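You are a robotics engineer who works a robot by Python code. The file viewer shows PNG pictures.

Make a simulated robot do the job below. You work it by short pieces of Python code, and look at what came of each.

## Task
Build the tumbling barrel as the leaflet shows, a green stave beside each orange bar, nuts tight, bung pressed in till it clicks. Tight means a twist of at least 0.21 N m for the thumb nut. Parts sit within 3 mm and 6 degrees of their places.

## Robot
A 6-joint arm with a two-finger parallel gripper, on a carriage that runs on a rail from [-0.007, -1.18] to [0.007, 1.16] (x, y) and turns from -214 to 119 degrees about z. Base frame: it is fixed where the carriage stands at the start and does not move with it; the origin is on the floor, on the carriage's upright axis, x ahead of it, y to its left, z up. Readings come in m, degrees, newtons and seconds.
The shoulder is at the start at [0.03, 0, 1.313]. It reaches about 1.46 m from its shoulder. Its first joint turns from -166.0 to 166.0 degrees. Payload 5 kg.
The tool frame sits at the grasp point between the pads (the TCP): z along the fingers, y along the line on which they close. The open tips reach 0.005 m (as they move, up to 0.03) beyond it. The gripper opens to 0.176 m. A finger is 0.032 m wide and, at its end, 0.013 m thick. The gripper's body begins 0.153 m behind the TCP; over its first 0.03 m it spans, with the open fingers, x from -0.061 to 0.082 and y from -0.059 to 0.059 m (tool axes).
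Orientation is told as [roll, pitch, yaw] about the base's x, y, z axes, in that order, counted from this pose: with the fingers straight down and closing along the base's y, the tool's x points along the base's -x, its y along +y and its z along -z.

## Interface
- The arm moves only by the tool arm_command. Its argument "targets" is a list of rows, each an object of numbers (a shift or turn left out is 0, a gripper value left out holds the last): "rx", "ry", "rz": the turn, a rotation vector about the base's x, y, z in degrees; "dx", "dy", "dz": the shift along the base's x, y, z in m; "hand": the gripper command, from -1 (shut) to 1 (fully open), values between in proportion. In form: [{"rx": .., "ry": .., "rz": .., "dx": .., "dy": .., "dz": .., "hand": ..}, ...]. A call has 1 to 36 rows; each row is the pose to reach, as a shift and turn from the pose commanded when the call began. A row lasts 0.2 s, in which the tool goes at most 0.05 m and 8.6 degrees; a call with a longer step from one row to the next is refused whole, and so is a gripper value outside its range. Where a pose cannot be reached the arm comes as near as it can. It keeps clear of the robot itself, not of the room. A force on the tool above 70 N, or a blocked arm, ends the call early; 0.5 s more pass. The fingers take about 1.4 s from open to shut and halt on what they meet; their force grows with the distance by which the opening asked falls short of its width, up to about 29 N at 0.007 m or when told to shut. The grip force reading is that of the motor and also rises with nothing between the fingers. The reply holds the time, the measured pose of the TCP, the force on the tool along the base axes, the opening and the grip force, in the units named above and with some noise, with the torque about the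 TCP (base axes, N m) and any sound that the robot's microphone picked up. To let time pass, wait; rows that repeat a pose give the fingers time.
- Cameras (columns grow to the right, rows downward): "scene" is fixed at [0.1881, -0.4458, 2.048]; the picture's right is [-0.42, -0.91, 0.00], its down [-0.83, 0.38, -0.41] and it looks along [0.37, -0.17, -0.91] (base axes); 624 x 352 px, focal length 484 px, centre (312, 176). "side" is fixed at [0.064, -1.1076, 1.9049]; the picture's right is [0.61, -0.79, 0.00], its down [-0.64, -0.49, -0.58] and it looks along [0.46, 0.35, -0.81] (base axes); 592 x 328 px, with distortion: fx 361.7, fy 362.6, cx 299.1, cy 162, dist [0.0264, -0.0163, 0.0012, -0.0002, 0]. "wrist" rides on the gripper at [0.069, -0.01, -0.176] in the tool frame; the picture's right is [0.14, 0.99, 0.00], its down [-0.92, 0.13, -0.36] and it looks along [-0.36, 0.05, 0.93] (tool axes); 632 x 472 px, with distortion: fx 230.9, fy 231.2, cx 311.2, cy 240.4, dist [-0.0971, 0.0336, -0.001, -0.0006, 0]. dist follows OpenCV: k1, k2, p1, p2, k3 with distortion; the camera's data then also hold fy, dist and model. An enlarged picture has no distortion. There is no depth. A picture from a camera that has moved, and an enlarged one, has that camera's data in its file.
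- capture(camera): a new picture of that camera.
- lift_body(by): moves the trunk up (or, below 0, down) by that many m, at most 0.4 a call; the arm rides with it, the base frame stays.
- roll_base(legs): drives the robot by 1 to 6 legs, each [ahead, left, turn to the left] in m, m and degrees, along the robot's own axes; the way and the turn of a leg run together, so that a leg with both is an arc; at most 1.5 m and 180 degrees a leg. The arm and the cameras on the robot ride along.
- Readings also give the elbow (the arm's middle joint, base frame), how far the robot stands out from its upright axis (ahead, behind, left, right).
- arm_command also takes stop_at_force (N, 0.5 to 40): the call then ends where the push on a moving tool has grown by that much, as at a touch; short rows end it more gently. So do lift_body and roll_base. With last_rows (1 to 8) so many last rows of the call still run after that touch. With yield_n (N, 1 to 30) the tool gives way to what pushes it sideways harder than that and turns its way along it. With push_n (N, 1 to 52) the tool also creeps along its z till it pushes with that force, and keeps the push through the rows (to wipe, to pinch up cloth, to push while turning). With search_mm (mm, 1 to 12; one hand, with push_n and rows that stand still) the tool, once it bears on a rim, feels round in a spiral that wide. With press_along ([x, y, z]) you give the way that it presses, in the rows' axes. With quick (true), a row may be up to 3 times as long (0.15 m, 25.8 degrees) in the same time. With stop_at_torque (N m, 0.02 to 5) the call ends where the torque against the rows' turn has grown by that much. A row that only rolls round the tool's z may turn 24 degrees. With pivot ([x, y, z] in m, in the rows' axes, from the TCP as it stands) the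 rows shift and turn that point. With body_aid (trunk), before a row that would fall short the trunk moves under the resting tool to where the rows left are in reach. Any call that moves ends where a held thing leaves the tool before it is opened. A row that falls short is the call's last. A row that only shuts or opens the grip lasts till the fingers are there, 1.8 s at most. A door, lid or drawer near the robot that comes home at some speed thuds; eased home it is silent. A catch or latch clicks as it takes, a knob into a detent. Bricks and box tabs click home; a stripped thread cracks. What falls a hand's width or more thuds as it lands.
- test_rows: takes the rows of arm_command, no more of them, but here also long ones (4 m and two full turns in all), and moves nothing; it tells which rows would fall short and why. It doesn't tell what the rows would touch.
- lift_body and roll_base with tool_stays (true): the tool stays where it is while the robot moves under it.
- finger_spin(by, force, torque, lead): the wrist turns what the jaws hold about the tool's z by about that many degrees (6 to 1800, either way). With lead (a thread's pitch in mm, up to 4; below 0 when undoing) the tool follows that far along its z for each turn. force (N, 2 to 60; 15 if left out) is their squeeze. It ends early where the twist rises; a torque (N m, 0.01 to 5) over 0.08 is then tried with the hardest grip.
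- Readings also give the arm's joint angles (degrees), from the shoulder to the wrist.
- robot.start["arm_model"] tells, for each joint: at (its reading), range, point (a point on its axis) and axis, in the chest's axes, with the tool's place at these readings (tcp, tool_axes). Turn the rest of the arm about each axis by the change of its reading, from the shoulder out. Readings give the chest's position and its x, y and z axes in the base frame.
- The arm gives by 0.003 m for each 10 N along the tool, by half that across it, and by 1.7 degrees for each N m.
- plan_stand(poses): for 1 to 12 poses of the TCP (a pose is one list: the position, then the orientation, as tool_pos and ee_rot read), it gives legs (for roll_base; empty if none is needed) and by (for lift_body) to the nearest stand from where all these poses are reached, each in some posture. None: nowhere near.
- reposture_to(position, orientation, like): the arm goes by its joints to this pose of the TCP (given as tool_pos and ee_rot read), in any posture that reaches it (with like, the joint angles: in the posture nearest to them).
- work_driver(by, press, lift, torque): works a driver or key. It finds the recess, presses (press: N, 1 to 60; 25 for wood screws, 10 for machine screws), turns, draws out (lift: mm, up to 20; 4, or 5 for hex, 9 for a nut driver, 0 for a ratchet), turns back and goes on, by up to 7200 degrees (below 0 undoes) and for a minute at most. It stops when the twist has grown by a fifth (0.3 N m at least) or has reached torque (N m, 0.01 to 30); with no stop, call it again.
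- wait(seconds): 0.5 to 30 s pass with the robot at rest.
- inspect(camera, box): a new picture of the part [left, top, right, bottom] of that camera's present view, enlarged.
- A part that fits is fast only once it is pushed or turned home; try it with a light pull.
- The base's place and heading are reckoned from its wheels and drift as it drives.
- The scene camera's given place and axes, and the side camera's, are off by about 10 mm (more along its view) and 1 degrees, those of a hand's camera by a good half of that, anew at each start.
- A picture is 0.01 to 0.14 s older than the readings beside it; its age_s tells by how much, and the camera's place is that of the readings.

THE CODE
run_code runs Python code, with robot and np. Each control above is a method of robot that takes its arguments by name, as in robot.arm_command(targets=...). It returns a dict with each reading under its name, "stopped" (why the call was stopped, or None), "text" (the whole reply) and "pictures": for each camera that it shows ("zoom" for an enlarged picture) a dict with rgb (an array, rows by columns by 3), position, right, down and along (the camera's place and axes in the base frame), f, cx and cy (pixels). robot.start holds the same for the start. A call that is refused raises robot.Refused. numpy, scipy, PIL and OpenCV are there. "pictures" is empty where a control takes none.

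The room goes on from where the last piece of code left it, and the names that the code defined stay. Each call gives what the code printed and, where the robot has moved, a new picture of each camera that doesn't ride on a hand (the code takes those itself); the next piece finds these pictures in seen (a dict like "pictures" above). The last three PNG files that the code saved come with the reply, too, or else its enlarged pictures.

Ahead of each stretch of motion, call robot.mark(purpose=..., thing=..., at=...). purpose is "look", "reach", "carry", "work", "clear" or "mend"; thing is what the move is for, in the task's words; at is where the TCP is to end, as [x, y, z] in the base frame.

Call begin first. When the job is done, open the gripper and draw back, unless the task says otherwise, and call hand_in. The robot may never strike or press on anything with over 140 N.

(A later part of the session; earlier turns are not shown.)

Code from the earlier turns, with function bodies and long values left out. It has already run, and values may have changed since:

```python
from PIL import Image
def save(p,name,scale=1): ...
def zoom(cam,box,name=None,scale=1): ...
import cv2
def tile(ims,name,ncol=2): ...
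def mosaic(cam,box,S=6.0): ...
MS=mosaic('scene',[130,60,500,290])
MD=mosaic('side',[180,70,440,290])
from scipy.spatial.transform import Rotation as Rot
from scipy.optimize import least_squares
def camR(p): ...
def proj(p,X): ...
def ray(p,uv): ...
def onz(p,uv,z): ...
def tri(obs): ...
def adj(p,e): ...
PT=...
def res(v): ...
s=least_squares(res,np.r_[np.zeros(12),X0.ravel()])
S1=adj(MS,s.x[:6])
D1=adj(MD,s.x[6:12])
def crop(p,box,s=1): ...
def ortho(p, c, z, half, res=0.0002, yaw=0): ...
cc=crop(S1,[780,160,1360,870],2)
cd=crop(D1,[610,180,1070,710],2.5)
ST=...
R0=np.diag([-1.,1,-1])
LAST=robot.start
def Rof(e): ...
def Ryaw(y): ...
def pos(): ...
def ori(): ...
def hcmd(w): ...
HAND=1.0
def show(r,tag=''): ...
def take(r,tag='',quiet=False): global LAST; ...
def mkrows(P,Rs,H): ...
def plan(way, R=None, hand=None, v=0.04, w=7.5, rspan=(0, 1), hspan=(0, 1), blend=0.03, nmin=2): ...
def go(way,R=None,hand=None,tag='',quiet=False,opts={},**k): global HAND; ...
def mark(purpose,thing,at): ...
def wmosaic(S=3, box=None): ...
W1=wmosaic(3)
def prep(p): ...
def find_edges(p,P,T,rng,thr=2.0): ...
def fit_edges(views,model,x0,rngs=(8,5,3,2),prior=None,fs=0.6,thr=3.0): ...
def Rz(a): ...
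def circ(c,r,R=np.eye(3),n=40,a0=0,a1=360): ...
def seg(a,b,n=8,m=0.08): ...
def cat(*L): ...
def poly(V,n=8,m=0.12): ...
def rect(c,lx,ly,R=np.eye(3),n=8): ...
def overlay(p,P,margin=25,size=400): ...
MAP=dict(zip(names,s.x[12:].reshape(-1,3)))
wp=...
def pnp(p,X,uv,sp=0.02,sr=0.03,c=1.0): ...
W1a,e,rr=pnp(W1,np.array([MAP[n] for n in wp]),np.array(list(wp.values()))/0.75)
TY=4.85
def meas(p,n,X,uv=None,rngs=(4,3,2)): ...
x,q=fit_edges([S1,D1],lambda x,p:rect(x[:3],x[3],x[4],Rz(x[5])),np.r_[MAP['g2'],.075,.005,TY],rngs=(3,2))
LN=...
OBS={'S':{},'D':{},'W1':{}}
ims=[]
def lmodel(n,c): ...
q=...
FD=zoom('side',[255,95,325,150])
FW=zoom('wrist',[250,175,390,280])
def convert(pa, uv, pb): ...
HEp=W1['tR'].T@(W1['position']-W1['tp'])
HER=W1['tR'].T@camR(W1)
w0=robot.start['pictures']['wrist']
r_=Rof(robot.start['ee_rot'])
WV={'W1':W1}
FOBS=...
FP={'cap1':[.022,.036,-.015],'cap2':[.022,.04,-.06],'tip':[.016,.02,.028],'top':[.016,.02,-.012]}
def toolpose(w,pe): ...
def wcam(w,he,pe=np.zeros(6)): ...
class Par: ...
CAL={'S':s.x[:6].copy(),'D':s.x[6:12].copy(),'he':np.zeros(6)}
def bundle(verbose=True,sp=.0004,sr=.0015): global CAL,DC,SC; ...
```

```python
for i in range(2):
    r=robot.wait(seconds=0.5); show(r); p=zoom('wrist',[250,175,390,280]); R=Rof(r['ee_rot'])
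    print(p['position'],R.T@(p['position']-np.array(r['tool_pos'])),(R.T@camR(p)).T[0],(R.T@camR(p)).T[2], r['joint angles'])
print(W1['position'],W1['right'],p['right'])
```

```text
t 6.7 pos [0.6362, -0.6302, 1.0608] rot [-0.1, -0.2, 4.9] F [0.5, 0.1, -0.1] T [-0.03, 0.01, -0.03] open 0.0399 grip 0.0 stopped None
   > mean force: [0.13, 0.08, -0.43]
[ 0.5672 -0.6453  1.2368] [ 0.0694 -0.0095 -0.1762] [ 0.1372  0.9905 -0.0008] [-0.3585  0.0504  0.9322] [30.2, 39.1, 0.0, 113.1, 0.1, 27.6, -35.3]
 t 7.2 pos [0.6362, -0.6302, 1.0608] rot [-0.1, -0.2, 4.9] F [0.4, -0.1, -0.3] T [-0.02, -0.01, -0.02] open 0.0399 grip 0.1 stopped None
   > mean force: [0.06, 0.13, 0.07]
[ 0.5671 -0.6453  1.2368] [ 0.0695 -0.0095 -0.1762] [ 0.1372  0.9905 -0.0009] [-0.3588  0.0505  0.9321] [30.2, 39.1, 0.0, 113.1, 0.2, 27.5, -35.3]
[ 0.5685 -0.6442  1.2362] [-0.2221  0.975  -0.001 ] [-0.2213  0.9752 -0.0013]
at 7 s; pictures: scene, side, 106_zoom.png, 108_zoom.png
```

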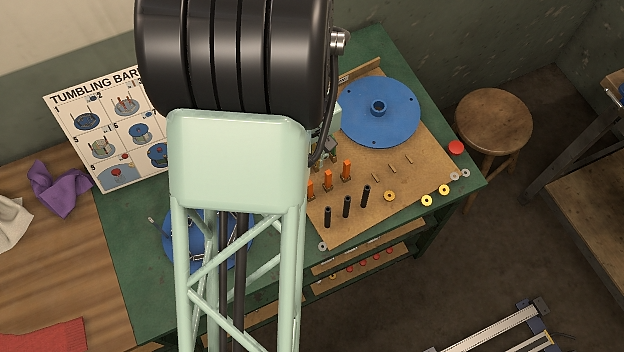

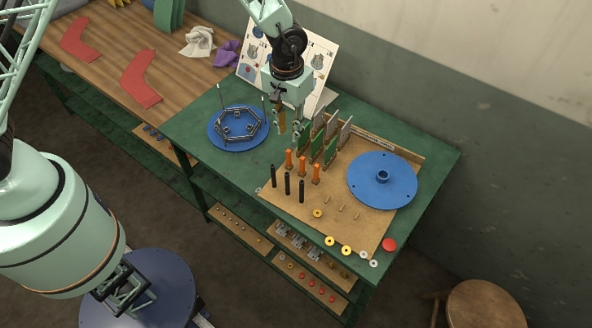

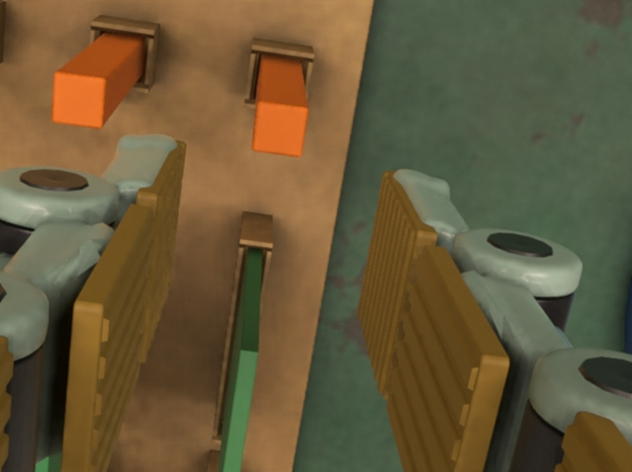

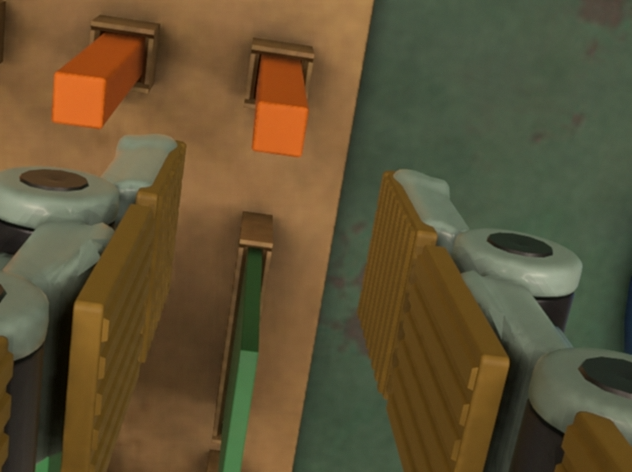

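```python
HEp=ori().T@(p['position']-pos()); HER=ori().T@camR(p)
def settool(w):
    w['tR']=camR(w)@HER.T; w['tp']=np.array(w['position'])-w['tR']@HEp; return w
def rpy(R): return Rot.from_matrix(R@R0).as_euler('xyz',degrees=True)
settool(W1); print(W1['tp'],rpy(W1['tR']))
def addview(k,w,lst,rngs=(6,4,3,2),qmin=0.8,fig=None):
    settool(w); WV[k]=w; cam=wcam(w,CAL['he']); H,W=w['rgb'].shape[:2]; ims=[]
    for it in range(2):
        o={}; ims=[]
        for n in lst:
            u=proj(cam,CAL[n])[0]
            if not(10<u[0]<W-10 and 10<u[1]<H-10): continue
            if n.startswith('rod') and it==0: continue
            u,q,im=meas(cam,n,CAL[n],rngs=((2,1.5) if n.startswith('rod') else rngs) if it==0 or n.startswith('rod') else (3,2))
            cv2.putText(im,n+' %.2f'%q[0],(2,12),0,.4,(255,255,255),1); ims.append(im)
            if q[0]>=qmin: o[n]=u
        if len(o)>=3: cam,e,rr=pnp(wcam(w,CAL['he']),np.array([CAL[n] for n in o]),np.array(list(o.values())),.002,.005)
    OBS[k]=o
    if fig: tile(ims,fig,8)
    return cam
W2=wmosaic(3)
CAL['peW1']=np.zeros(6); bundle(0)
addview('W2',W2,[n for n in LN if n[0] not in 'gy'],fig='a.png'); bundle(2)
```

```text
[ 0.6367 -0.6288  1.0594] [-0.1332  0.5558  4.7489]
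cost 22.826161019519503 {'S': {'rodA': 0.1, 'rodB': 0.1, 'rodC': 0.1, 'sl1': 0.1, 'sl2': 0.2, 'sl3': 0.1, 'bar1': 0.2, 'bar2': 0.0, 'bar3': 0.3, 'lh1': 0.0, 'lh2': 0.1, 'lh3': 0.0, 'neck': 0.1, 'w2': 0.0, 'w3': 0.1, 'g1': 0.0, 'g2': 0.1, 'g3': 0.1, 'y1': 0.0, 'y2': 0.0, 'y3': 0.0}, 'D': {'rodA': 0.0, 'rodB': 0.0, 'rodC': 0.1, 'sl1': 0.1, 'sl2': 0.2, 'sl3': 0.1, 'bar1': 0.0, 'bar2': 0.2, 'bar3': 0.1, 'lh1': 0.1, 'lh2': 0.1, 'lh3': 0.1, 'neck': 0.1, 'w2': 0.0, 'w3': 0.0, 'g1': 0.1, 'g2': 0.1, 'g3': 0.1, 'y1': 0.0, 'y2': 0.0, 'y3': 0.1}, 'W1': {'rodB': 0.0, 'rodC': 0.1, 'sl1': 0.1, 'sl2': 0.1, 'sl3': 0.1, 'bar1': 0.2, 'bar2': 0.1, 'bar3': 0.1, 'lh1': 0.1, 'lh2': 0.0, 'lh3': 0.0, 'neck': 0.0, 'w2': 0.1, 'w3': 0.1}, 'W2': {'rodA': 0.1, 'rodB': 0.0, 'rodC': 0.1, 'sl1': 0.0, 'sl2': 0.1, 'sl3': 0.0, 'bar1': 0.2, 'bar2': 0.1, 'bar3': 0.1, 'lh1': 0.1, 'lh2': 0.1, 'lh3': 0.0, 'w2': 0.1, 'w3': 0.1}, 'f': [0.5, 0.1, 1.0, 0.3, 0.7, 0.3, 1.2, 4.4, 2.5, 0.1, 0.1, 0.6, 0.3, 0.9, 0.9, 1.0, 2.5, 2.7, 0.3, 4.3]}
S [ 0.0016 -0.0015  0.0023  0.0131 -0.0081 -0.0058] [0.0027 0.0017 0.0053 0.001  0.0011 0.0018]
D [ 0.0006  0.0017  0.0009  0.003  -0.0073  0.0016] [0.0034 0.003  0.0047 0.0011 0.0012 0.0018]
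he [-0.0065  0.0007  0.0013 -0.0009  0.0045 -0.0032] [0.0005 0.0002 0.0019 0.0012 0.0014 0.0015]
fcap1 [ 0.0176  0.0379 -0.017 ] [0.0004 0.0002 0.0019]
fcap2 [ 0.0176  0.0392 -0.0661] [0.0004 0.0003 0.0019]
ftip [0.0156 0.0203 0.0279] [0.0002 0.0002 0.0018]
ftop [ 0.0154  0.0219 -0.0105] [0.0002 0.0003 0.0019]
rodA [ 0.6883 -0.2531  1.0075] [0.0009 0.0021 0.002 ]
rodB [ 0.739  -0.4259  1.0075] [0.0009 0.0012 0.002 ]
rodC [ 0.5639 -0.3834  1.0075] [0.0007 0.0014 0.002 ]
sl1 [ 0.541  -0.6365  0.9794] [0.0007 0.0003 0.0021]
sl2 [ 0.5455 -0.6913  0.9794] [0.0007 0.0005 0.0021]
sl3 [ 0.55   -0.7462  0.9794] [0.0007 0.0007 0.0021]
bar1 [ 0.6307 -0.6291  0.9589] [0.0005 0.0003 0.0022]
bar2 [ 0.6351 -0.6839  0.9589] [0.0005 0.0004 0.0022]
bar3 [ 0.6397 -0.7388  0.9589] [0.0005 0.0007 0.0022]
lh1 [ 0.8762 -0.8695  0.8736] [0.0016 0.0015 0.0025]
lh2 [ 0.7739 -1.0178  0.8736] [0.0012 0.0022 0.0025]
lh3 [ 0.6968 -0.8551  0.8735] [0.0008 0.0013 0.0025]
neck [ 0.7823 -0.9141  0.8985] [0.0011 0.0017 0.0024]
w2 [ 0.5177 -1.0052  0.8616] [0.001  0.0021 0.0025]
w3 [ 0.5165 -1.0422  0.8517] [0.0011 0.0023 0.0026]
g1 [ 0.7253 -0.6214  0.9785] [0.0007 0.0004 0.0021]
g2 [ 0.7298 -0.6762  0.9785] [0.0008 0.0005 0.0021]
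g3 [ 0.7344 -0.7311  0.9785] [0.0008 0.0007 0.0021]
y1 [ 0.83   -0.6128  0.9785] [0.0012 0.0005 0.0021]
y2 [ 0.8346 -0.6676  0.9785] [0.0013 0.0006 0.0021]
y3 [ 0.8391 -0.7224  0.9785] [0.0013 0.0007 0.0021]
peW1 [-0.     -0.0002  0.0003  0.0001  0.0005 -0.0001] [0.0003 0.0003 0.0003 0.001  0.0011 0.0011]
peW2 [ 0.      0.0002 -0.0003  0.0011 -0.0003  0.0002] [0.0003 0.0003 0.0003 0.001  0.0011 0.0011]
at 7 s; pictures: a.png
```

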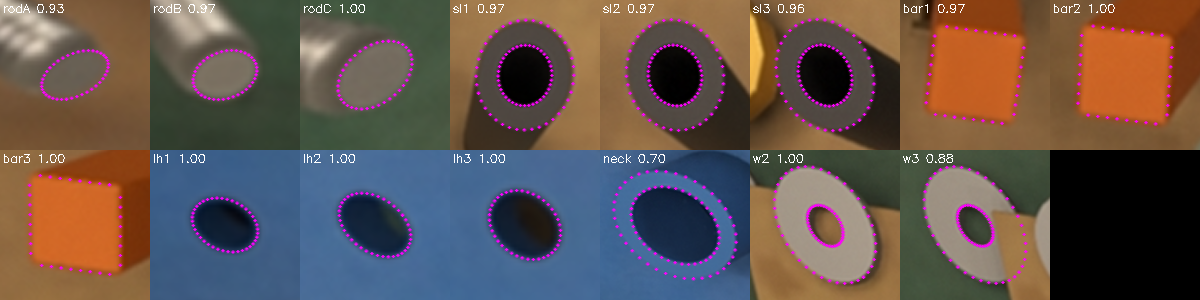

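```python
def WC(k): return wcam(WV[k],CAL['he'],CAL['pe'+k])
def rodframe():
    Rr=np.array([CAL[n] for n in('rodA','rodB','rodC')]); c=Rr.mean(0); d=Rr-c
    a=np.degrees(np.arctan2(d[:,1],d[:,0]))+[0,120,-120+360]; a=(a+180)%360-180
    return c,a,np.linalg.norm(d[:,:2],axis=1)
c,a,rr=rodframe(); print(c,a,rr)
def u_(a): return np.array([np.cos(np.radians(a)),np.sin(np.radians(a)),0])
def basemodel(x,p,which='ks'):
    cx,cy,yaw,rk,zk,wk,rs,zs,ws,ls=x[:10]; L=[]
    if 'k' in which:
        for i in range(3): L.append(rect(np.array([cx,cy,zk])+rk*u_(yaw+120*i),wk,wk,Rz(yaw+120*i),8))
    if 's' in which:
        for i in range(6):
            V=np.array([cx,cy,zs])+rs*u_(yaw+60*i)+np.array([[1,1,0],[-1,1,0],[-1,-1,0],[1,-1,0]])*[ws/2,ls/2,0]@Rz(yaw+60*i).T
            L.append(poly(V,[16,3,16,3],0.12))
    return cat(*L)
V3=[SC,DC,WC('W2')]
xb,q=fit_edges(V3,basemodel,[c[0],c[1],a.mean()-30,.0503,.8795,.0208,.0775,.8815,.0122,.081],rngs=(3,2,1.5)); print(xb,q)
tile([overlay(p,basemodel(xb,p)[0],size=760) for p in V3],'a.png',2)
x,q=fit_edges(V3,lambda x,p:circ(x[:3],x[3],n=120),[c[0],c[1],.859,.118],rngs=(6,4,2)); print('plate',x,q)
x,q=fit_edges(V3,lambda x,p:circ(x[:3],x[3],n=120),[*CAL['neck'][:2],.8736,.118],rngs=(6,4,2)); print('lid',x,q)
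```

```text
[ 0.6637 -0.3542  1.0075] [76.3267 76.3516 76.3421] [0.104 0.104 0.104]
[ 0.6636 -0.3542 46.3693  0.05    0.8812  0.0207  0.0758  0.8833  0.0098  0.0807] [(0.99, 0.26), (0.98, 0.15), (0.98, 0.29)]
plate [ 0.6635 -0.3542  0.8612  0.1196] [(0.97, 0.18), (0.97, 0.1), (0.87, 0.25)]
lid [ 0.7823 -0.9141  0.8737  0.1199] [(1.0, 0.15), (1.0, 0.18), (1.0, 0.23)]
at 7 s; pictures: a.png
```

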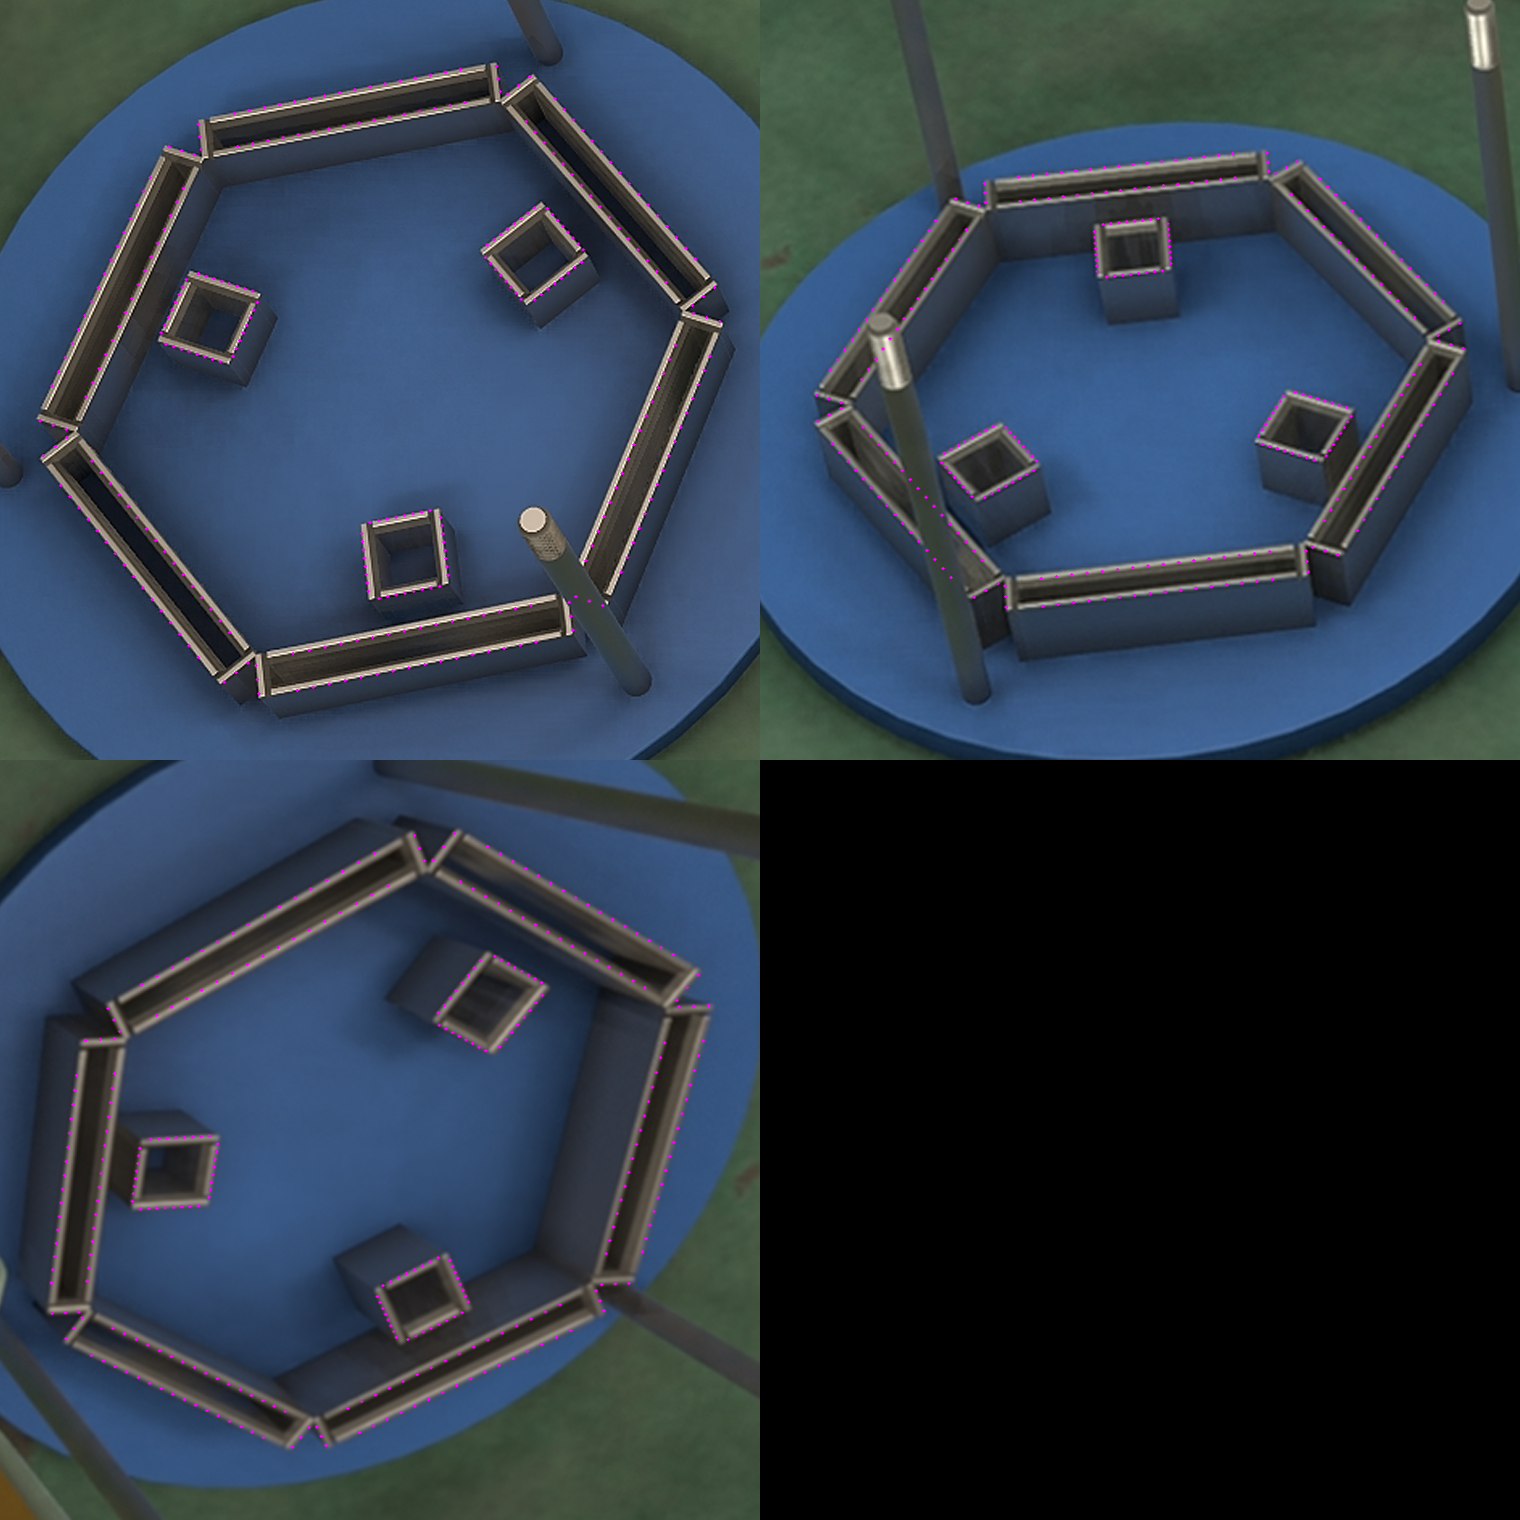

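```python
xb,q=fit_edges(V3,basemodel,[c[0],c[1],46.37,.05,.8812,.0207,.075,.8833,.0116,.0807],rngs=(1.5,1.2)); print(xb,q)
def now():
    # present tool pose, from the hand camera's place
    global LAST
    w=robot.capture(camera='wrist')['pictures']['wrist']; settool(w)
    L=dict(LAST); L['tool_pos']=w['tp'].tolist(); L['ee_rot']=rpy(w['tR']).tolist(); LAST=L
    return w['tp'],rpy(w['tR'])
CMD=None
def grip(h,n=1,tag='grip'):
    global HAND
    r=robot.arm_command(targets=[dict(hand=h)]*n); HAND=h; return take(r,tag)
T=np.r_[CAL['bar1'][:2],0.958]
mark('reach','orange bar',T)
go([np.r_[T[:2],1.0],T],Ryaw(5.0),v=0.03); print(now())
FW=zoom('wrist',[250,175,390,280],'a.png'); zoom('side',[255,125,325,180],'b.png')
```

```text
[ 0.6636 -0.3542 46.3661  0.05    0.8811  0.0207  0.075   0.8832  0.0116  0.0807] [(0.99, 0.25), (0.97, 0.12), (1.0, 0.27)]
go(6) t 8.9 pos [0.6311, -0.6299, 0.9569] rot [0.0, -0.2, 4.9] F [0.5, 0.3, 0.8] T [-0.03, -0.03, 0.0] open 0.0406 grip 0.0 stopped None
   > joints allow a turn about the tool's z of: [210.0, -130.0]
(array([ 0.63  , -0.6295,  0.9567]), array([-0.2168,  0.1476,  4.7452]))
at 9 s; pictures: scene, side, a.png, b.png
```

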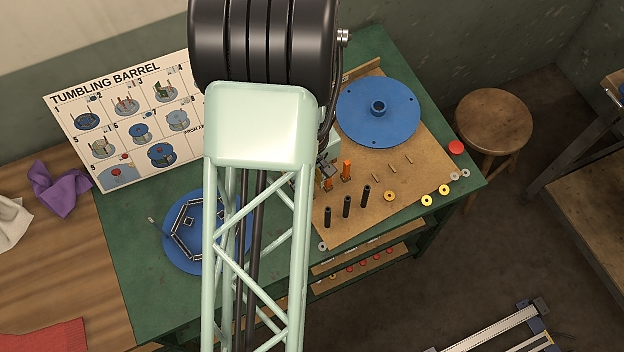

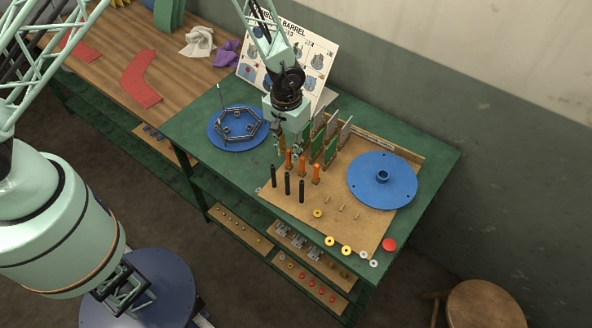

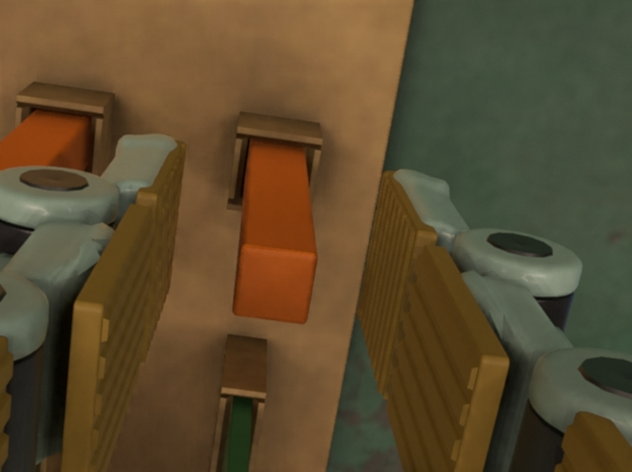

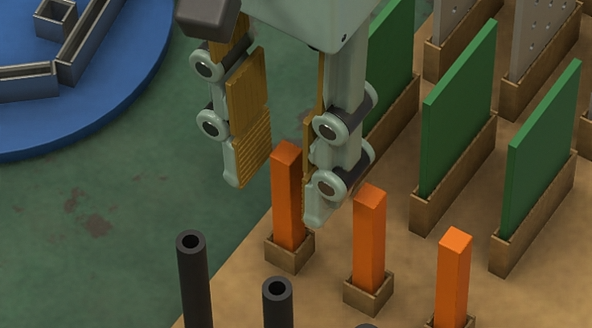

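```python
W3=wmosaic(3); addview('W3',W3,[n for n in LN if n[0] not in 'gy'],fig='a.png'); bundle(1)
print(CAL['bar1'],rodframe())
grip(-1); print(now())
zoom('wrist',[250,175,390,280],'b.png')
```

```text
cost 25.091030659605558 {'S': {'rodA': 0.1, 'rodB': 0.1, 'rodC': 0.1, 'sl1': 0.1, 'sl2': 0.2, 'sl3': 0.1, 'bar1': 0.1, 'bar2': 0.0, 'bar3': 0.3, 'lh1': 0.0, 'lh2': 0.1, 'lh3': 0.1, 'neck': 0.1, 'w2': 0.1, 'w3': 0.1, 'g1': 0.0, 'g2': 0.1, 'g3': 0.1, 'y1': 0.0, 'y2': 0.0, 'y3': 0.0}, 'D': {'rodA': 0.0, 'rodB': 0.1, 'rodC': 0.1, 'sl1': 0.1, 'sl2': 0.2, 'sl3': 0.1, 'bar1': 0.0, 'bar2': 0.2, 'bar3': 0.1, 'lh1': 0.2, 'lh2': 0.1, 'lh3': 0.1, 'neck': 0.1, 'w2': 0.0, 'w3': 0.0, 'g1': 0.1, 'g2': 0.1, 'g3': 0.1, 'y1': 0.0, 'y2': 0.0, 'y3': 0.1}, 'W1': {'rodB': 0.0, 'rodC': 0.1, 'sl1': 0.1, 'sl2': 0.1, 'sl3': 0.1, 'bar1': 0.3, 'bar2': 0.0, 'bar3': 0.2, 'lh1': 0.1, 'lh2': 0.0, 'lh3': 0.0, 'neck': 0.0, 'w2': 0.1, 'w3': 0.1}, 'W2': {'rodA': 0.1, 'rodB': 0.0, 'rodC': 0.1, 'sl1': 0.0, 'sl2': 0.1, 'sl3': 0.1, 'bar1': 0.2, 'bar2': 0.0, 'bar3': 0.1, 'lh1': 0.1, 'lh2': 0.1, 'lh3': 0.1, 'w2': 0.1, 'w3': 0.1}, 'W3': {'sl1': 0.1, 'sl2': 0.0, 'sl3': 0.1, 'bar1': 0.2, 'bar3': 0.1, 'lh1': 0.0, 'lh3': 0.1}, 'f': [0.5, 0.1, 0.9, 0.3, 0.8, 0.3, 1.2, 4.3, 2.3, 0.1, 0.1, 0.7, 0.4, 1.0, 1.0, 1.1, 2.6, 2.6, 0.3, 4.4]}
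S [ 0.0012 -0.0014  0.0029  0.013  -0.0082 -0.0054] [0.002  0.0015 0.0039 0.001  0.0011 0.0017]
D [ 0.0003  0.0012  0.0013  0.003  -0.0075  0.002 ] [0.0025 0.0023 0.0036 0.0011 0.0012 0.0017]
he [-0.0066  0.0006  0.0012 -0.0017  0.0049 -0.0035] [0.0005 0.0002 0.0018 0.0011 0.0012 0.0015]
fcap1 [ 0.0176  0.0379 -0.0169] [0.0004 0.0002 0.0019]
fcap2 [ 0.0175  0.0393 -0.0659] [0.0004 0.0002 0.0019]
ftip [0.0156 0.0203 0.0279] [0.0002 0.0002 0.0018]
ftop [ 0.0154  0.0219 -0.0106] [0.0002 0.0003 0.0019]
peW1 [ 0.     -0.0003  0.0003 -0.0008  0.      0.    ] [0.0002 0.0002 0.0003 0.0009 0.0009 0.0009]
peW2 [ 0.0001  0.0002 -0.0003  0.0003 -0.0008  0.0003] [0.0002 0.0002 0.0003 0.0009 0.0009 0.0009]
peW3 [-0.0001  0.      0.      0.0019  0.001  -0.0002] [0.0002 0.0002 0.0003 0.001  0.001  0.0009]
[ 0.6307 -0.6291  0.9586] (array([ 0.6638, -0.3539,  1.0073]), array([76.3495, 76.3779, 76.3643]), array([0.104 , 0.104 , 0.1041]))
grip t 9.9 pos [0.6312, -0.63, 0.9568] rot [-0.1, -0.2, 4.9] F [-0.5, 0.3, 0.0] T [0.01, -0.04, -0.02] open 0.0137 grip 29.2 stopped None
   > mean force: [0.05, 0.2, -0.05]
   > joints allow a turn about the tool's z of: [210.0, -130.0]
(array([ 0.63  , -0.6295,  0.9566]), array([-0.2287,  0.132 ,  4.7457]))
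at 10 s; pictures: scene, side, a.png, b.png
```

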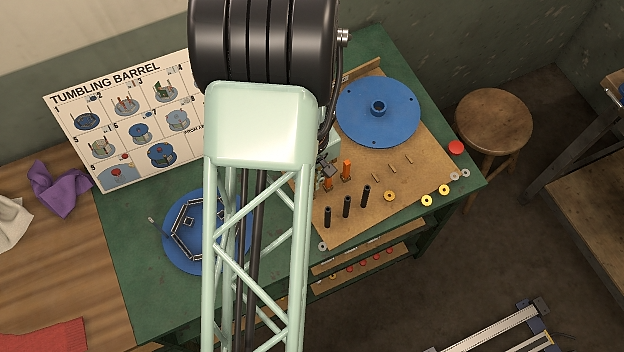

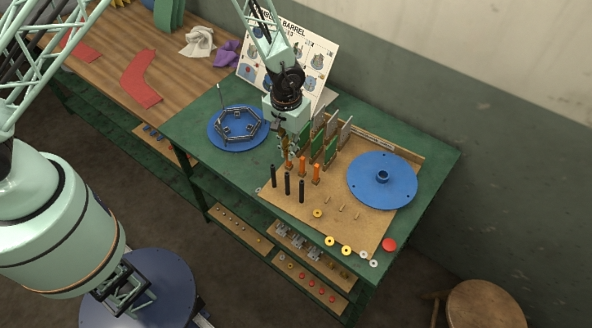

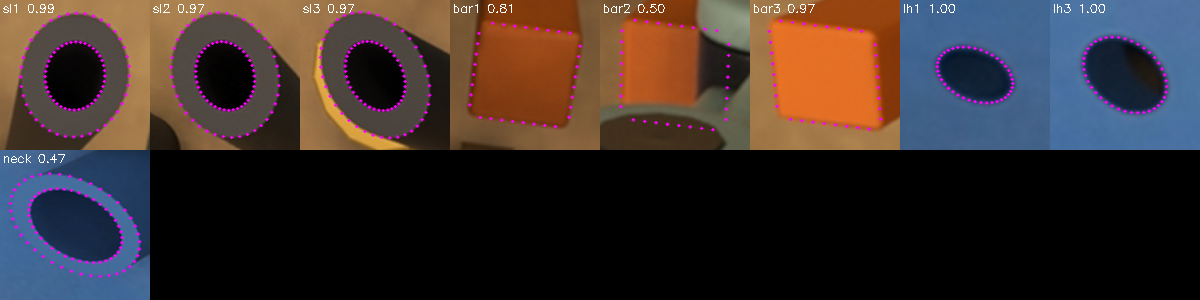

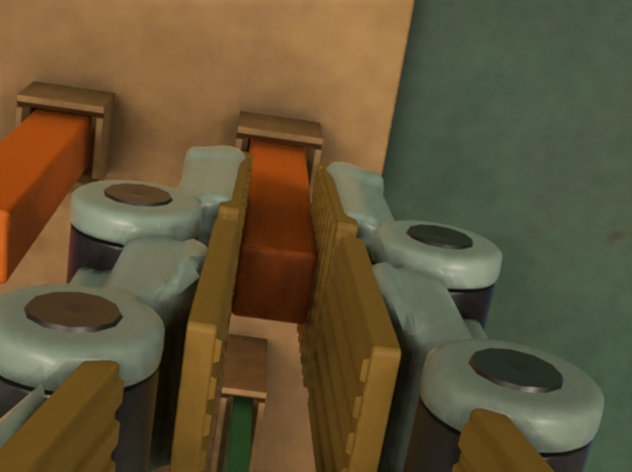

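```python
def barrel():
    c,a,_=rodframe(); return np.r_[c[:2],c[2]-0.1463],a.mean()-30   # plate top, socket A's angle
CB,YB=barrel(); print(CB,YB)
G=(ori().T@(CAL['bar1']-[0,0,.1]-pos())); print('bar foot in tool',G)
tgt=CB+.05*u_(YB)+[0,0,.020+.008]; Rt=Ryaw(YB-90); T=tgt-Rt@G
mark('carry','orange bar',T-[0,0,.028])
p=pos()
go([[p[0],p[1],1.055],[T[0],T[1],1.055],T],Rt,rspan=(.15,.8),v=0.04,blend=.035); print(now(),T)
def views(Xs,m=0.03,cams=('wrist','side')):
    # enlarged, calibrated pictures around the given points
    out=[]; Xs=np.atleast_2d(Xs)
    Q=np.vstack([Xs+np.array(d)*m for d in([1,0,0],[-1,0,0],[0,1,0],[0,-1,0],[0,0,1],[0,0,-1])])
    for cam in cams:
        if cam=='wrist':
            w=settool(robot.capture(camera='wrist')['pictures']['wrist']); p=wcam(w,CAL['he'])
        else: p=adj(robot.start['pictures'][cam],CAL['S' if cam=='scene' else 'D'])
        uv=proj(p,Q); H,W=p['rgb'].shape[:2]; lo=np.clip(uv.min(0),0,[W-20,H-20]); hi=np.clip(uv.max(0),20,[W,H])
        z=zoom(cam,[*lo,*hi])
        out.append(wcam(settool(z),CAL['he']) if cam=='wrist' else adj(z,CAL['S' if cam=='scene' else 'D']))
    return out
vs=views([tgt,pos()],0.02,('wrist','side','scene')); tile([v['rgb'] for v in vs],'a.png',2)
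W4=wmosaic(3); save(W4,'b.png',0.6)
```

```text
[ 0.6638 -0.3539  0.861 ] 46.36388895053231
bar foot in tool [-0.0009  0.0007  0.0979]
go(15) t 13.3 pos [0.6989, -0.3163, 0.9881] rot [0.4, -0.4, -43.5] F [-0.2, -0.6, 0.1] T [-0.04, -0.05, -0.02] open 0.0137 grip 28.2 stopped None
   > joints allow a turn about the tool's z of: [130.0, -210.0]
(array([ 0.6986, -0.3169,  0.986 ]), array([  0.2322,   0.0259, -43.6563])) [ 0.6971 -0.3176  0.9869]
at 13 s; pictures: scene, side, a.png, b.png
```

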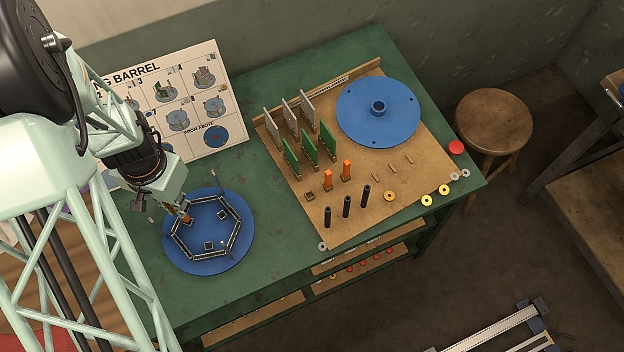

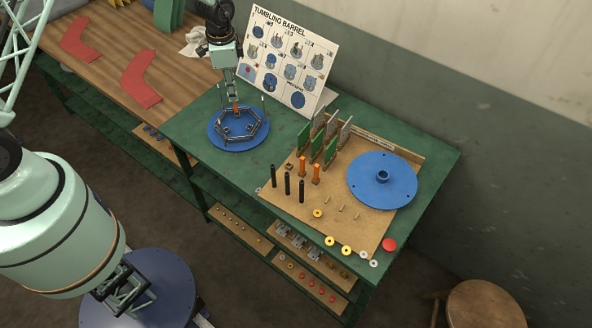

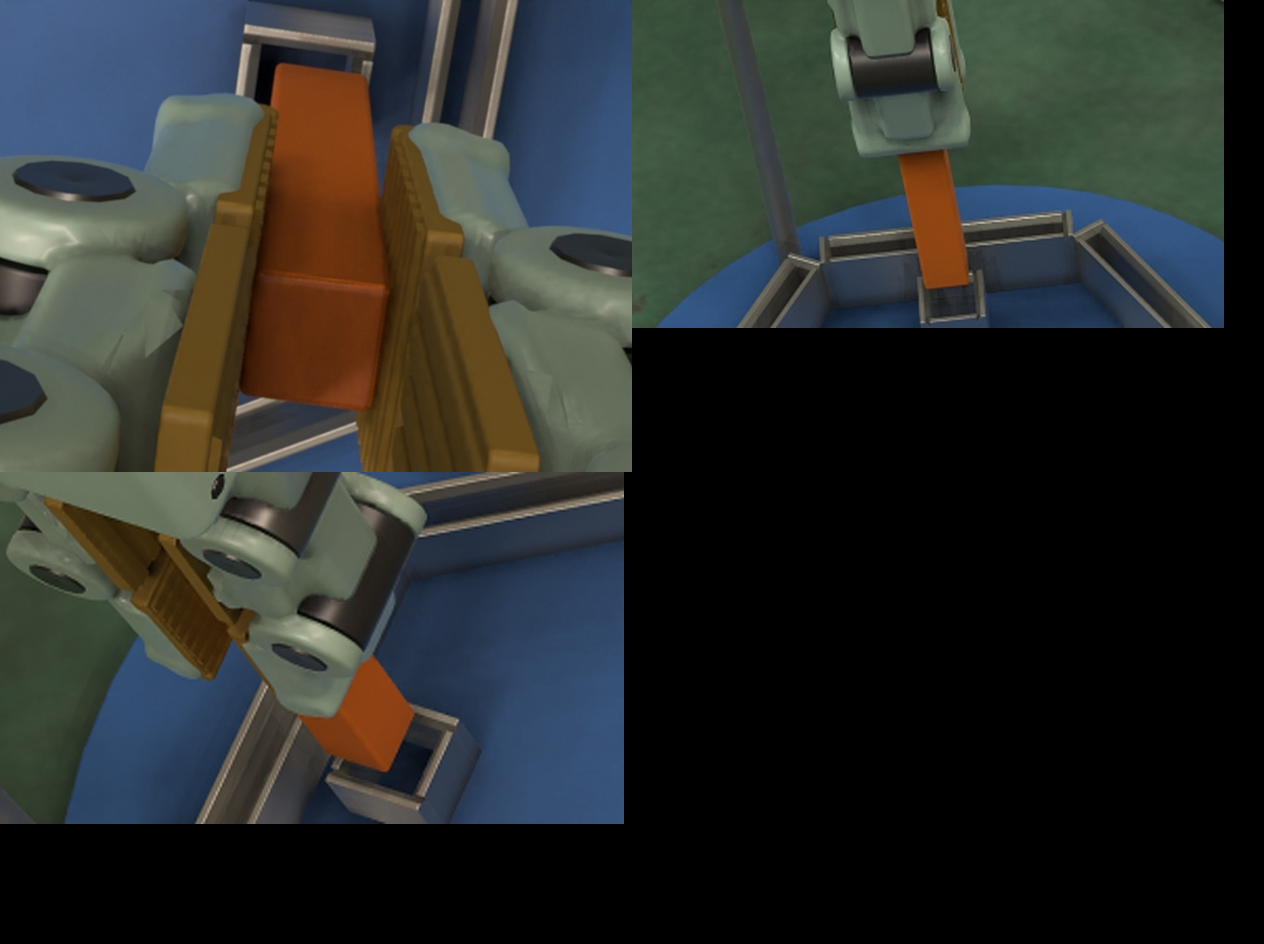

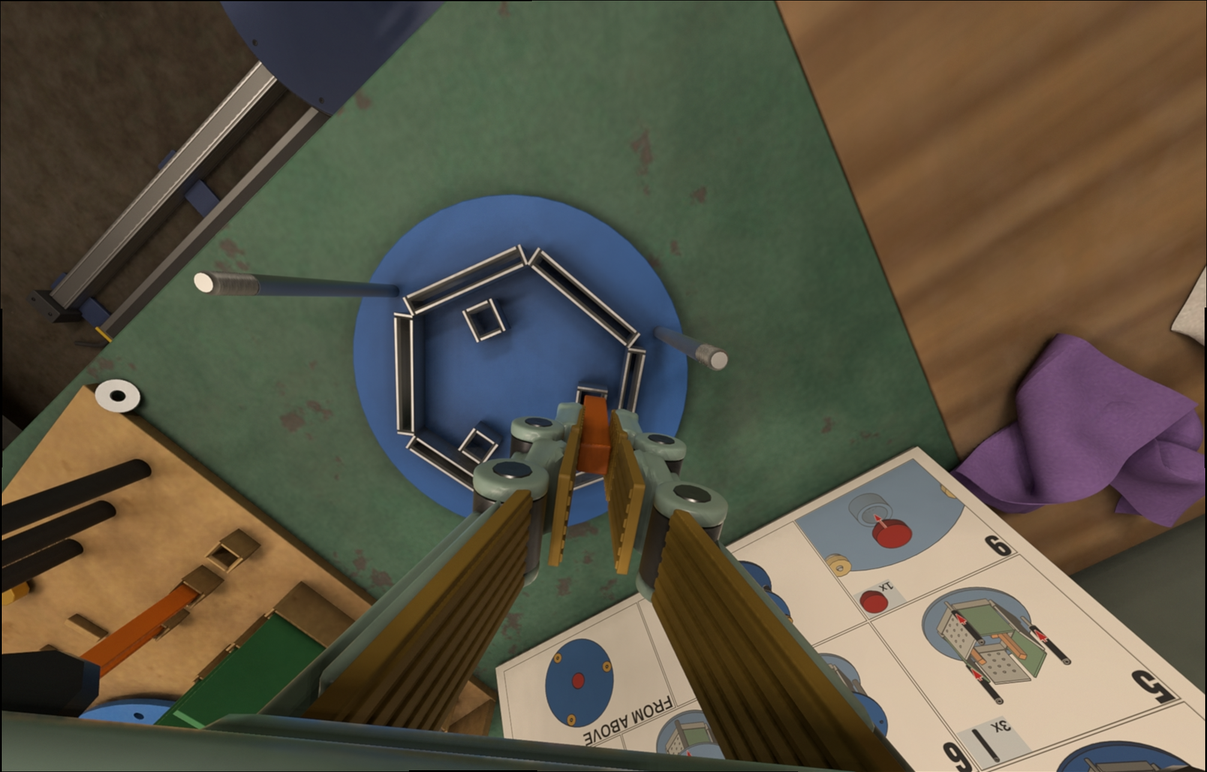

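```python
_lm=lmodel
def lmodel(n,c):
    if n.startswith('k'): return rect(c,.0207,.0207,Rz(YB+{'A':0,'B':-120,'C':120}[n[1]]))
    if n=='neck': return cat(circ(c,.0220),circ(c,.0158))
    return _lm(n,c)
for n,a in(('kA',0),('kB',-120),('kC',120)):
    CAL[n]=CB+.05*u_(YB+a)+[0,0,.02]; LN.append(n)
    for k,p in(('S',SC),('D',DC),('W1',WC('W1')),('W2',WC('W2'))):
        u,q,_=meas(p,n,CAL[n],rngs=(2,1.5)); 
        if q[0]>.8: OBS[k][n]=u
addview('W4',W4,['kB','kC','rodA','rodC'],rngs=(5,3,2),fig='b.png')
cam=wcam(W4,CAL['he'])
x,q=fit_edges([cam],lambda x,p:circ(np.r_[x,CB[2]],.1196,n=120),CB[:2],rngs=(8,4,2)); print(x,CB,q)
print(OBS['W4'])
```

```text
[ 0.6641 -0.3549] [ 0.6638 -0.3539  0.861 ] [(0.58, 0.58)]
{'kB': array([797.3615, 746.5497]), 'kC': array([807.3041, 535.3909]), 'rodC': array([339.4541, 471.6358])}
at 13 s; pictures: b.png
```

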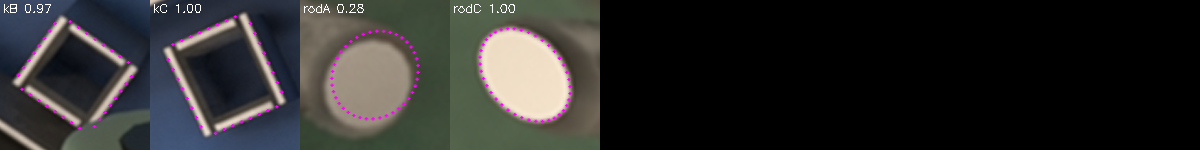

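```python
def hand_boxes(w=None):
    w=LAST['opening'] if w is None else w; h=w/2; B=[]
    for sg in(1,-1):
        for (x,y0,y1,z0,z1) in((.0175,h-.0005,h+.014,-.012,.031),(.0195,h+.004,h+.032,-.031,-.003),(.018,h,h+.031,-.062,-.011),(.021,h+.007,h+.05,-.16,-.052)):
            ys=sorted([sg*y0,sg*y1]); B.append((pos(),ori(),np.array([-x,ys[0],z0]),np.array([x,ys[1],z1])))
    B.append((pos(),ori(),np.array([-.063,-.07,-.33]),np.array([.052,.07,-.15])))
    return B
def visible(p,P,boxes,eps=0.0015):
    o=np.array(p['position']); ok=np.ones(len(P),bool)
    for c,R,lo,hi in boxes:
        a=(o-c)@R; d=(P-o)@R; d=np.where(np.abs(d)<1e-9,1e-9,d)
        t1=(lo-a)/d; t2=(hi-a)/d; tn=np.minimum(t1,t2).max(1); tf=np.maximum(t1,t2).min(1)
        ok&=~((tn<tf)&(tf>0)&(tn<1-eps/np.linalg.norm(d,axis=1)))
    return ok
OCC=[]   # things that stand in the barrel
def rodboxes(r=.0045): return [(CAL[n],np.eye(3),np.array([-r,-r,-.146]),np.array([r,r,-.001])) for n in('rodA','rodB','rodC')]
def barrel_edges(skip=()):
    CB,YB=barrel(); x=[CB[0],CB[1],YB,.05,CB[2]+.020,.0207,.075,CB[2]+.022,.0116,.0807]
    return cat(basemodel(x,None),circ(CB,.1196,n=100),*[circ(CAL[n],.003,n=24) for n in('rodA','rodB','rodC')])
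def register(p,E,boxes,rngs=(5,3,2,1.5),sp=.001,sr=.003,verbose=True):
    P,T=E; ok=visible(p,P,boxes); P,T=P[ok],T[ok]; e=np.zeros(6); prep(p); k=max(1,p['f']/1400) if p['position'][2]<1.7 else 1
    for rng in rngs:
        uv,n,ok,st=find_edges(adj(p,e),P,T,rng*k,3.0)
        def f(y):
            r=(((proj(adj(p,y),P)-uv)*n).sum(1)*np.minimum(1,st/10))[ok]/k; c=max(.6,rng/4)
            return np.r_[np.sign(r)*c*np.sqrt(np.log1p((r/c)**2)),y[:3]/sp,y[3:]/sr]
        e=least_squares(f,e,x_scale='jac').x
    q=adj(p,e); r=np.abs(((proj(q,P)-uv)*n).sum(1))[ok]
    if verbose: print('register',e,len(r),round(float(np.mean(r<k)),2),round(float(np.median(r)),2))
    return q,P
heldbox=lambda c,R,dims:(c,R,-np.array(dims)/2,np.array(dims)/2)
hb=heldbox(pos()+ori()@(G-[0,0,.05]),ori(),[.016,.016,.102])
cam,P=register(wcam(W4,CAL['he']),barrel_edges(),hand_boxes()+rodboxes()+[hb],rngs=(7,5,3,2,1.5))
Image.fromarray(overlay(cam,P,size=1000)).save('a.png')
OBS['W4']={n:proj(cam,CAL[n])[0] for n in('kA','kB','kC','rodA','rodC')}
bundle(1); CB,YB=barrel(); print(CB,YB)
```

```text
register [-0.0009  0.0007  0.0011  0.0011 -0.0025  0.0007] 292 1.0 0.11
cost 29.19221848239628 {'S': {'rodA': 0.3, 'rodB': 0.1, 'rodC': 0.1, 'sl1': 0.1, 'sl2': 0.2, 'sl3': 0.2, 'bar1': 0.1, 'bar2': 0.0, 'bar3': 0.3, 'lh1': 0.1, 'lh2': 0.1, 'lh3': 0.1, 'neck': 0.1, 'w2': 0.1, 'w3': 0.1, 'g1': 0.1, 'g2': 0.1, 'g3': 0.1, 'y1': 0.0, 'y2': 0.0, 'y3': 0.1, 'kA': 0.1, 'kB': 0.2, 'kC': 0.2}, 'D': {'rodA': 0.0, 'rodB': 0.0, 'rodC': 0.1, 'sl1': 0.2, 'sl2': 0.2, 'sl3': 0.1, 'bar1': 0.0, 'bar2': 0.1, 'bar3': 0.2, 'lh1': 0.2, 'lh2': 0.1, 'lh3': 0.2, 'neck': 0.1, 'w2': 0.0, 'w3': 0.1, 'g1': 0.1, 'g2': 0.1, 'g3': 0.1, 'y1': 0.1, 'y2': 0.1, 'y3': 0.1, 'kA': 0.1, 'kB': 0.2, 'kC': 0.1}, 'W1': {'rodB': 0.1, 'rodC': 0.0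, 'sl1': 0.1, 'sl2': 0.1, 'sl3': 0.1, 'bar1': 0.3, 'bar2': 0.0, 'bar3': 0.1, 'lh1': 0.1, 'lh2': 0.0, 'lh3': 0.1, 'neck': 0.0, 'w2': 0.1, 'w3': 0.1, 'kA': 0.0, 'kB': 0.1, 'kC': 0.1}, 'W2': {'rodA': 0.2, 'rodB': 0.1, 'rodC': 0.1, 'sl1': 0.0, 'sl2': 0.1, 'sl3': 0.1, 'bar1': 0.2, 'bar2': 0.0, 'bar3': 0.1, 'lh1': 0.1, 'lh2': 0.1, 'lh3': 0.1, 'w2': 0.1, 'w3': 0.1, 'kA': 0.1, 'kB': 0.1, 'kC': 0.2}, 'W3': {'sl1': 0.1, 'sl2': 0.0, 'sl3': 0.0, 'bar1': 0.2, 'bar3': 0.1, 'lh1': 0.1, 'lh3': 0.1}, 'W4': {'kA': 0.1, 'kB': 0.1, 'kC': 0.0, 'rodA': 0.0, 'rodC': 0.1}, 'f': [0.4, 0.1, 0.9, 0.4, 0.7, 0.2, 1.0, 4.6, 2.5, 0.2, 0.1, 0.7, 0.4, 0.9, 0.8, 0.9, 2.5, 2.7, 0.3, 4.3]}
S [ 0.0027 -0.0003  0.0015  0.012  -0.0075 -0.0065] [0.0014 0.0011 0.0024 0.0008 0.001  0.0011]
D [ 0.001   0.0031  0.0006  0.0023 -0.0071  0.0009] [0.0016 0.0013 0.0024 0.0009 0.001  0.0011]
he [-0.0065  0.0007  0.0012 -0.001   0.005  -0.0025] [0.0004 0.0002 0.0018 0.0009 0.0011 0.0011]
fcap1 [ 0.0177  0.0378 -0.0172] [0.0004 0.0002 0.0018]
fcap2 [ 0.0176  0.0392 -0.0662] [0.0004 0.0002 0.0018]
ftip [0.0157 0.0203 0.0278] [0.0002 0.0002 0.0017]
ftop [ 0.0154  0.0219 -0.0105] [0.0002 0.0003 0.0019]
peW1 [ 0.0001 -0.0003  0.0001 -0.0008  0.0003 -0.0002] [0.0002 0.0002 0.0002 0.0008 0.0008 0.0007]
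peW2 [ 0.0001  0.0002 -0.0005  0.0003 -0.0007  0.    ] [0.0002 0.0002 0.0002 0.0008 0.0008 0.0007]
peW3 [-0.     -0.0001 -0.      0.0019  0.0012 -0.0004] [0.0002 0.0002 0.0003 0.001  0.0009 0.0008]
peW4 [-0.0001  0.0001  0.0005 -0.0003 -0.0005  0.    ] [0.0003 0.0004 0.0003 0.0012 0.0011 0.0009]
[ 0.6639 -0.3545  0.861 ] 46.2971266656255
at 13 s; pictures: a.png
```

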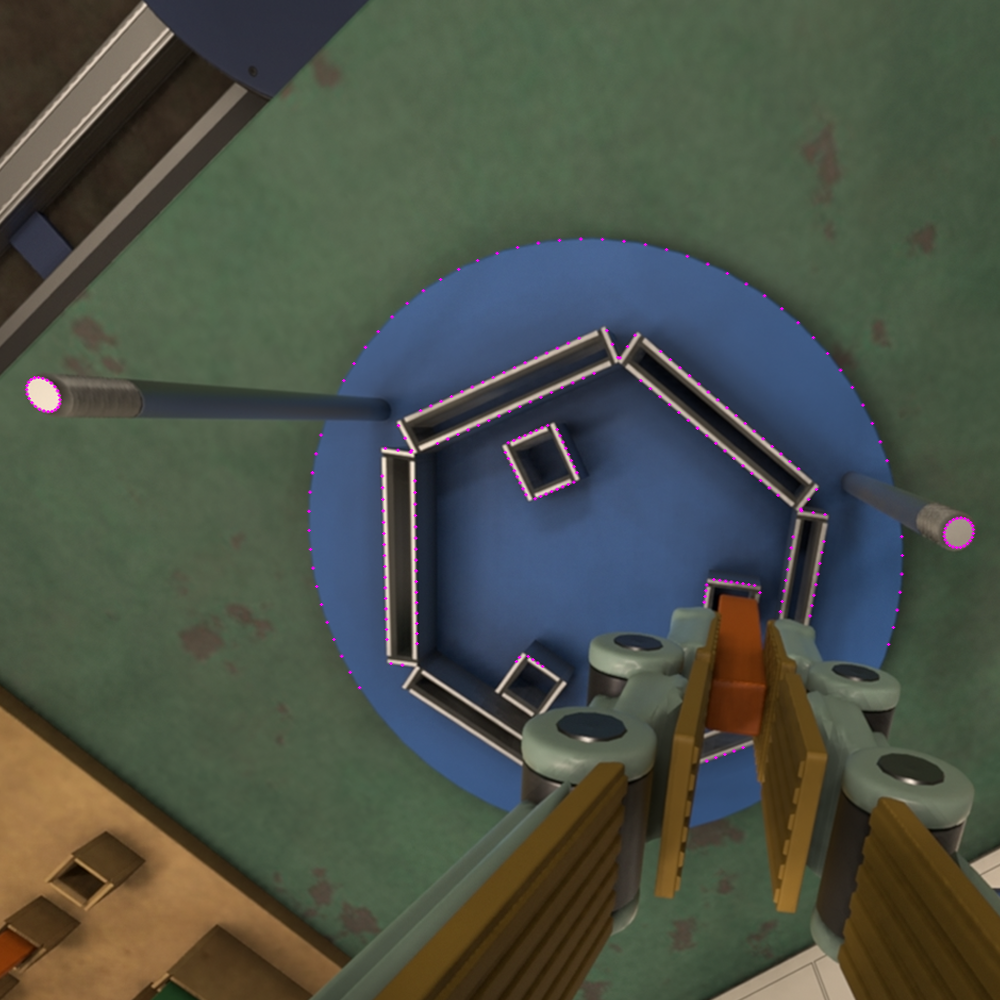

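```python
def box_edges(dims,o,nper=0.004):
    # edges of a box (foot centre at the origin, z up) that face a camera at o (box axes)
    h=np.array(dims)/2; c=np.array([0,0,h[2]]); L=[]
    for ax in range(3):
        a,b=[i for i in range(3) if i!=ax]
        for sa in(1,-1):
            for sb in(1,-1):
                if sa*(o-c)[a]>h[a] or sb*(o-c)[b]>h[b]:
                    A=c.copy(); A[a]+=sa*h[a]; A[b]+=sb*h[b]; B=A.copy(); A[ax]-=h[ax]; B[ax]+=h[ax]
                    L.append(seg(A,B,max(4,int(dims[ax]/nper)) if dims[ax]>.02 else 8 if dims[ax]>.008 else 3,0.2 if dims[ax]<.02 else .04))
    return cat(*L)
def cyl_edges(r,l,o,ri=None):
    d=np.hypot(o[0],o[1]); a=np.degrees(np.arctan2(o[1],o[0])); b=np.degrees(np.arccos(min(1,r/d))); L=[]
    for sg in(1,-1):
        if l>.008: L.append(seg(r*u_(a+sg*b),r*u_(a+sg*b)+[0,0,l],max(4,int(l/.004)),.04 if l>.03 else .2))
    if l>.002: L.append(circ([0,0,0],r,n=14,a0=a-b+8,a1=a+b-8))
    L.append(circ([0,0,l],r,n=28))
    if ri: L.append(circ([0,0,l],ri,n=20))
    return cat(*L)
def fit_part(vs,shape,c0,Rp,boxes,rngs=(6,4,2.5,1.5),prior=(.002,.002,.002,.02,.02,.02),fig=None,size=450):
    loc={}
    for p in vs:
        P,T=shape((np.array(p['position'])-c0)@Rp); ok=visible(p,c0+P@Rp.T,boxes); loc[id(p)]=(P[ok],T[ok])
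    vs=[p for p in vs if len(loc[id(p)][0])>3]
    def m(x,p):
        P,T=loc[id(p)]; R=Rot.from_rotvec(x[3:]).as_matrix()@Rp; return c0+x[:3]+P@R.T,T@R.T
    x,q=fit_edges(vs,m,np.zeros(6),rngs=rngs,prior=prior)
    if fig: tile([overlay(p,m(x,p)[0],size=size) for p in vs],fig,3)
    return c0+x[:3],Rot.from_rotvec(x[3:]).as_matrix()@Rp,q
def eul(R): return Rot.from_matrix(R).as_euler('xyz',degrees=True)
BAR=[.0137,.0137,.1]
def look_part(shape,dims,G,Rg=R0,cams=('wrist','side','scene'),fig='a.png',reg=True,**k):
    now(); c0=pos()+ori()@G; Rp=ori()@Rg
    corners=c0+np.array([[sx*dims[0]/2,sy*dims[1]/2,z] for sx in(1,-1) for sy in(1,-1) for z in(0,dims[2])])@Rp.T
    vs=views(corners,0.012,cams); B=hand_boxes()+rodboxes()+OCC
    if reg and 'wrist' in cams:
        CB,_=barrel(); big=views([CB+.11*u_(a) for a in range(0,360,45)]+[CAL[n] for n in('rodA','rodB','rodC')],.005,('wrist',))[0]
        hb=(c0+Rp@[0,0,dims[2]/2],Rp,-np.array(dims)/2-.002,np.array(dims)/2+.002)
        cam,_=register(big,barrel_edges(),B+[hb],rngs=(3,2,1.5),sp=.0005,sr=.0015)
        vs[0].update({k_:cam[k_] for k_ in('position','right','down','along')})
    c,R,q=fit_part(vs,shape,c0,Rp,B,fig=fig,**k)
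    print('part foot',c,'pred',c0,'tilt/yaw',eul(R),q)
    return c,R
cP,RP=look_part(lambda o:box_edges(BAR,o),BAR,G)
print('target',CB+.05*u_(YB),YB-90, 'off',cP-(CB+.05*u_(YB)))
```

```text
register [-0.0005 -0.0001  0.0006  0.0015 -0.0017  0.0002] 282 1.0 0.23
part foot [ 0.6996 -0.3168  0.8903] pred [ 0.7001 -0.3167  0.8881] tilt/yaw [  0.4169  -0.418  -43.856 ] [(0.95, 0.26), (0.75, 0.4), (0.83, 0.26)]
target [ 0.6984 -0.3184  0.861 ] -43.7028733343745 off [0.0011 0.0015 0.0293]
at 13 s; pictures: a.png
```

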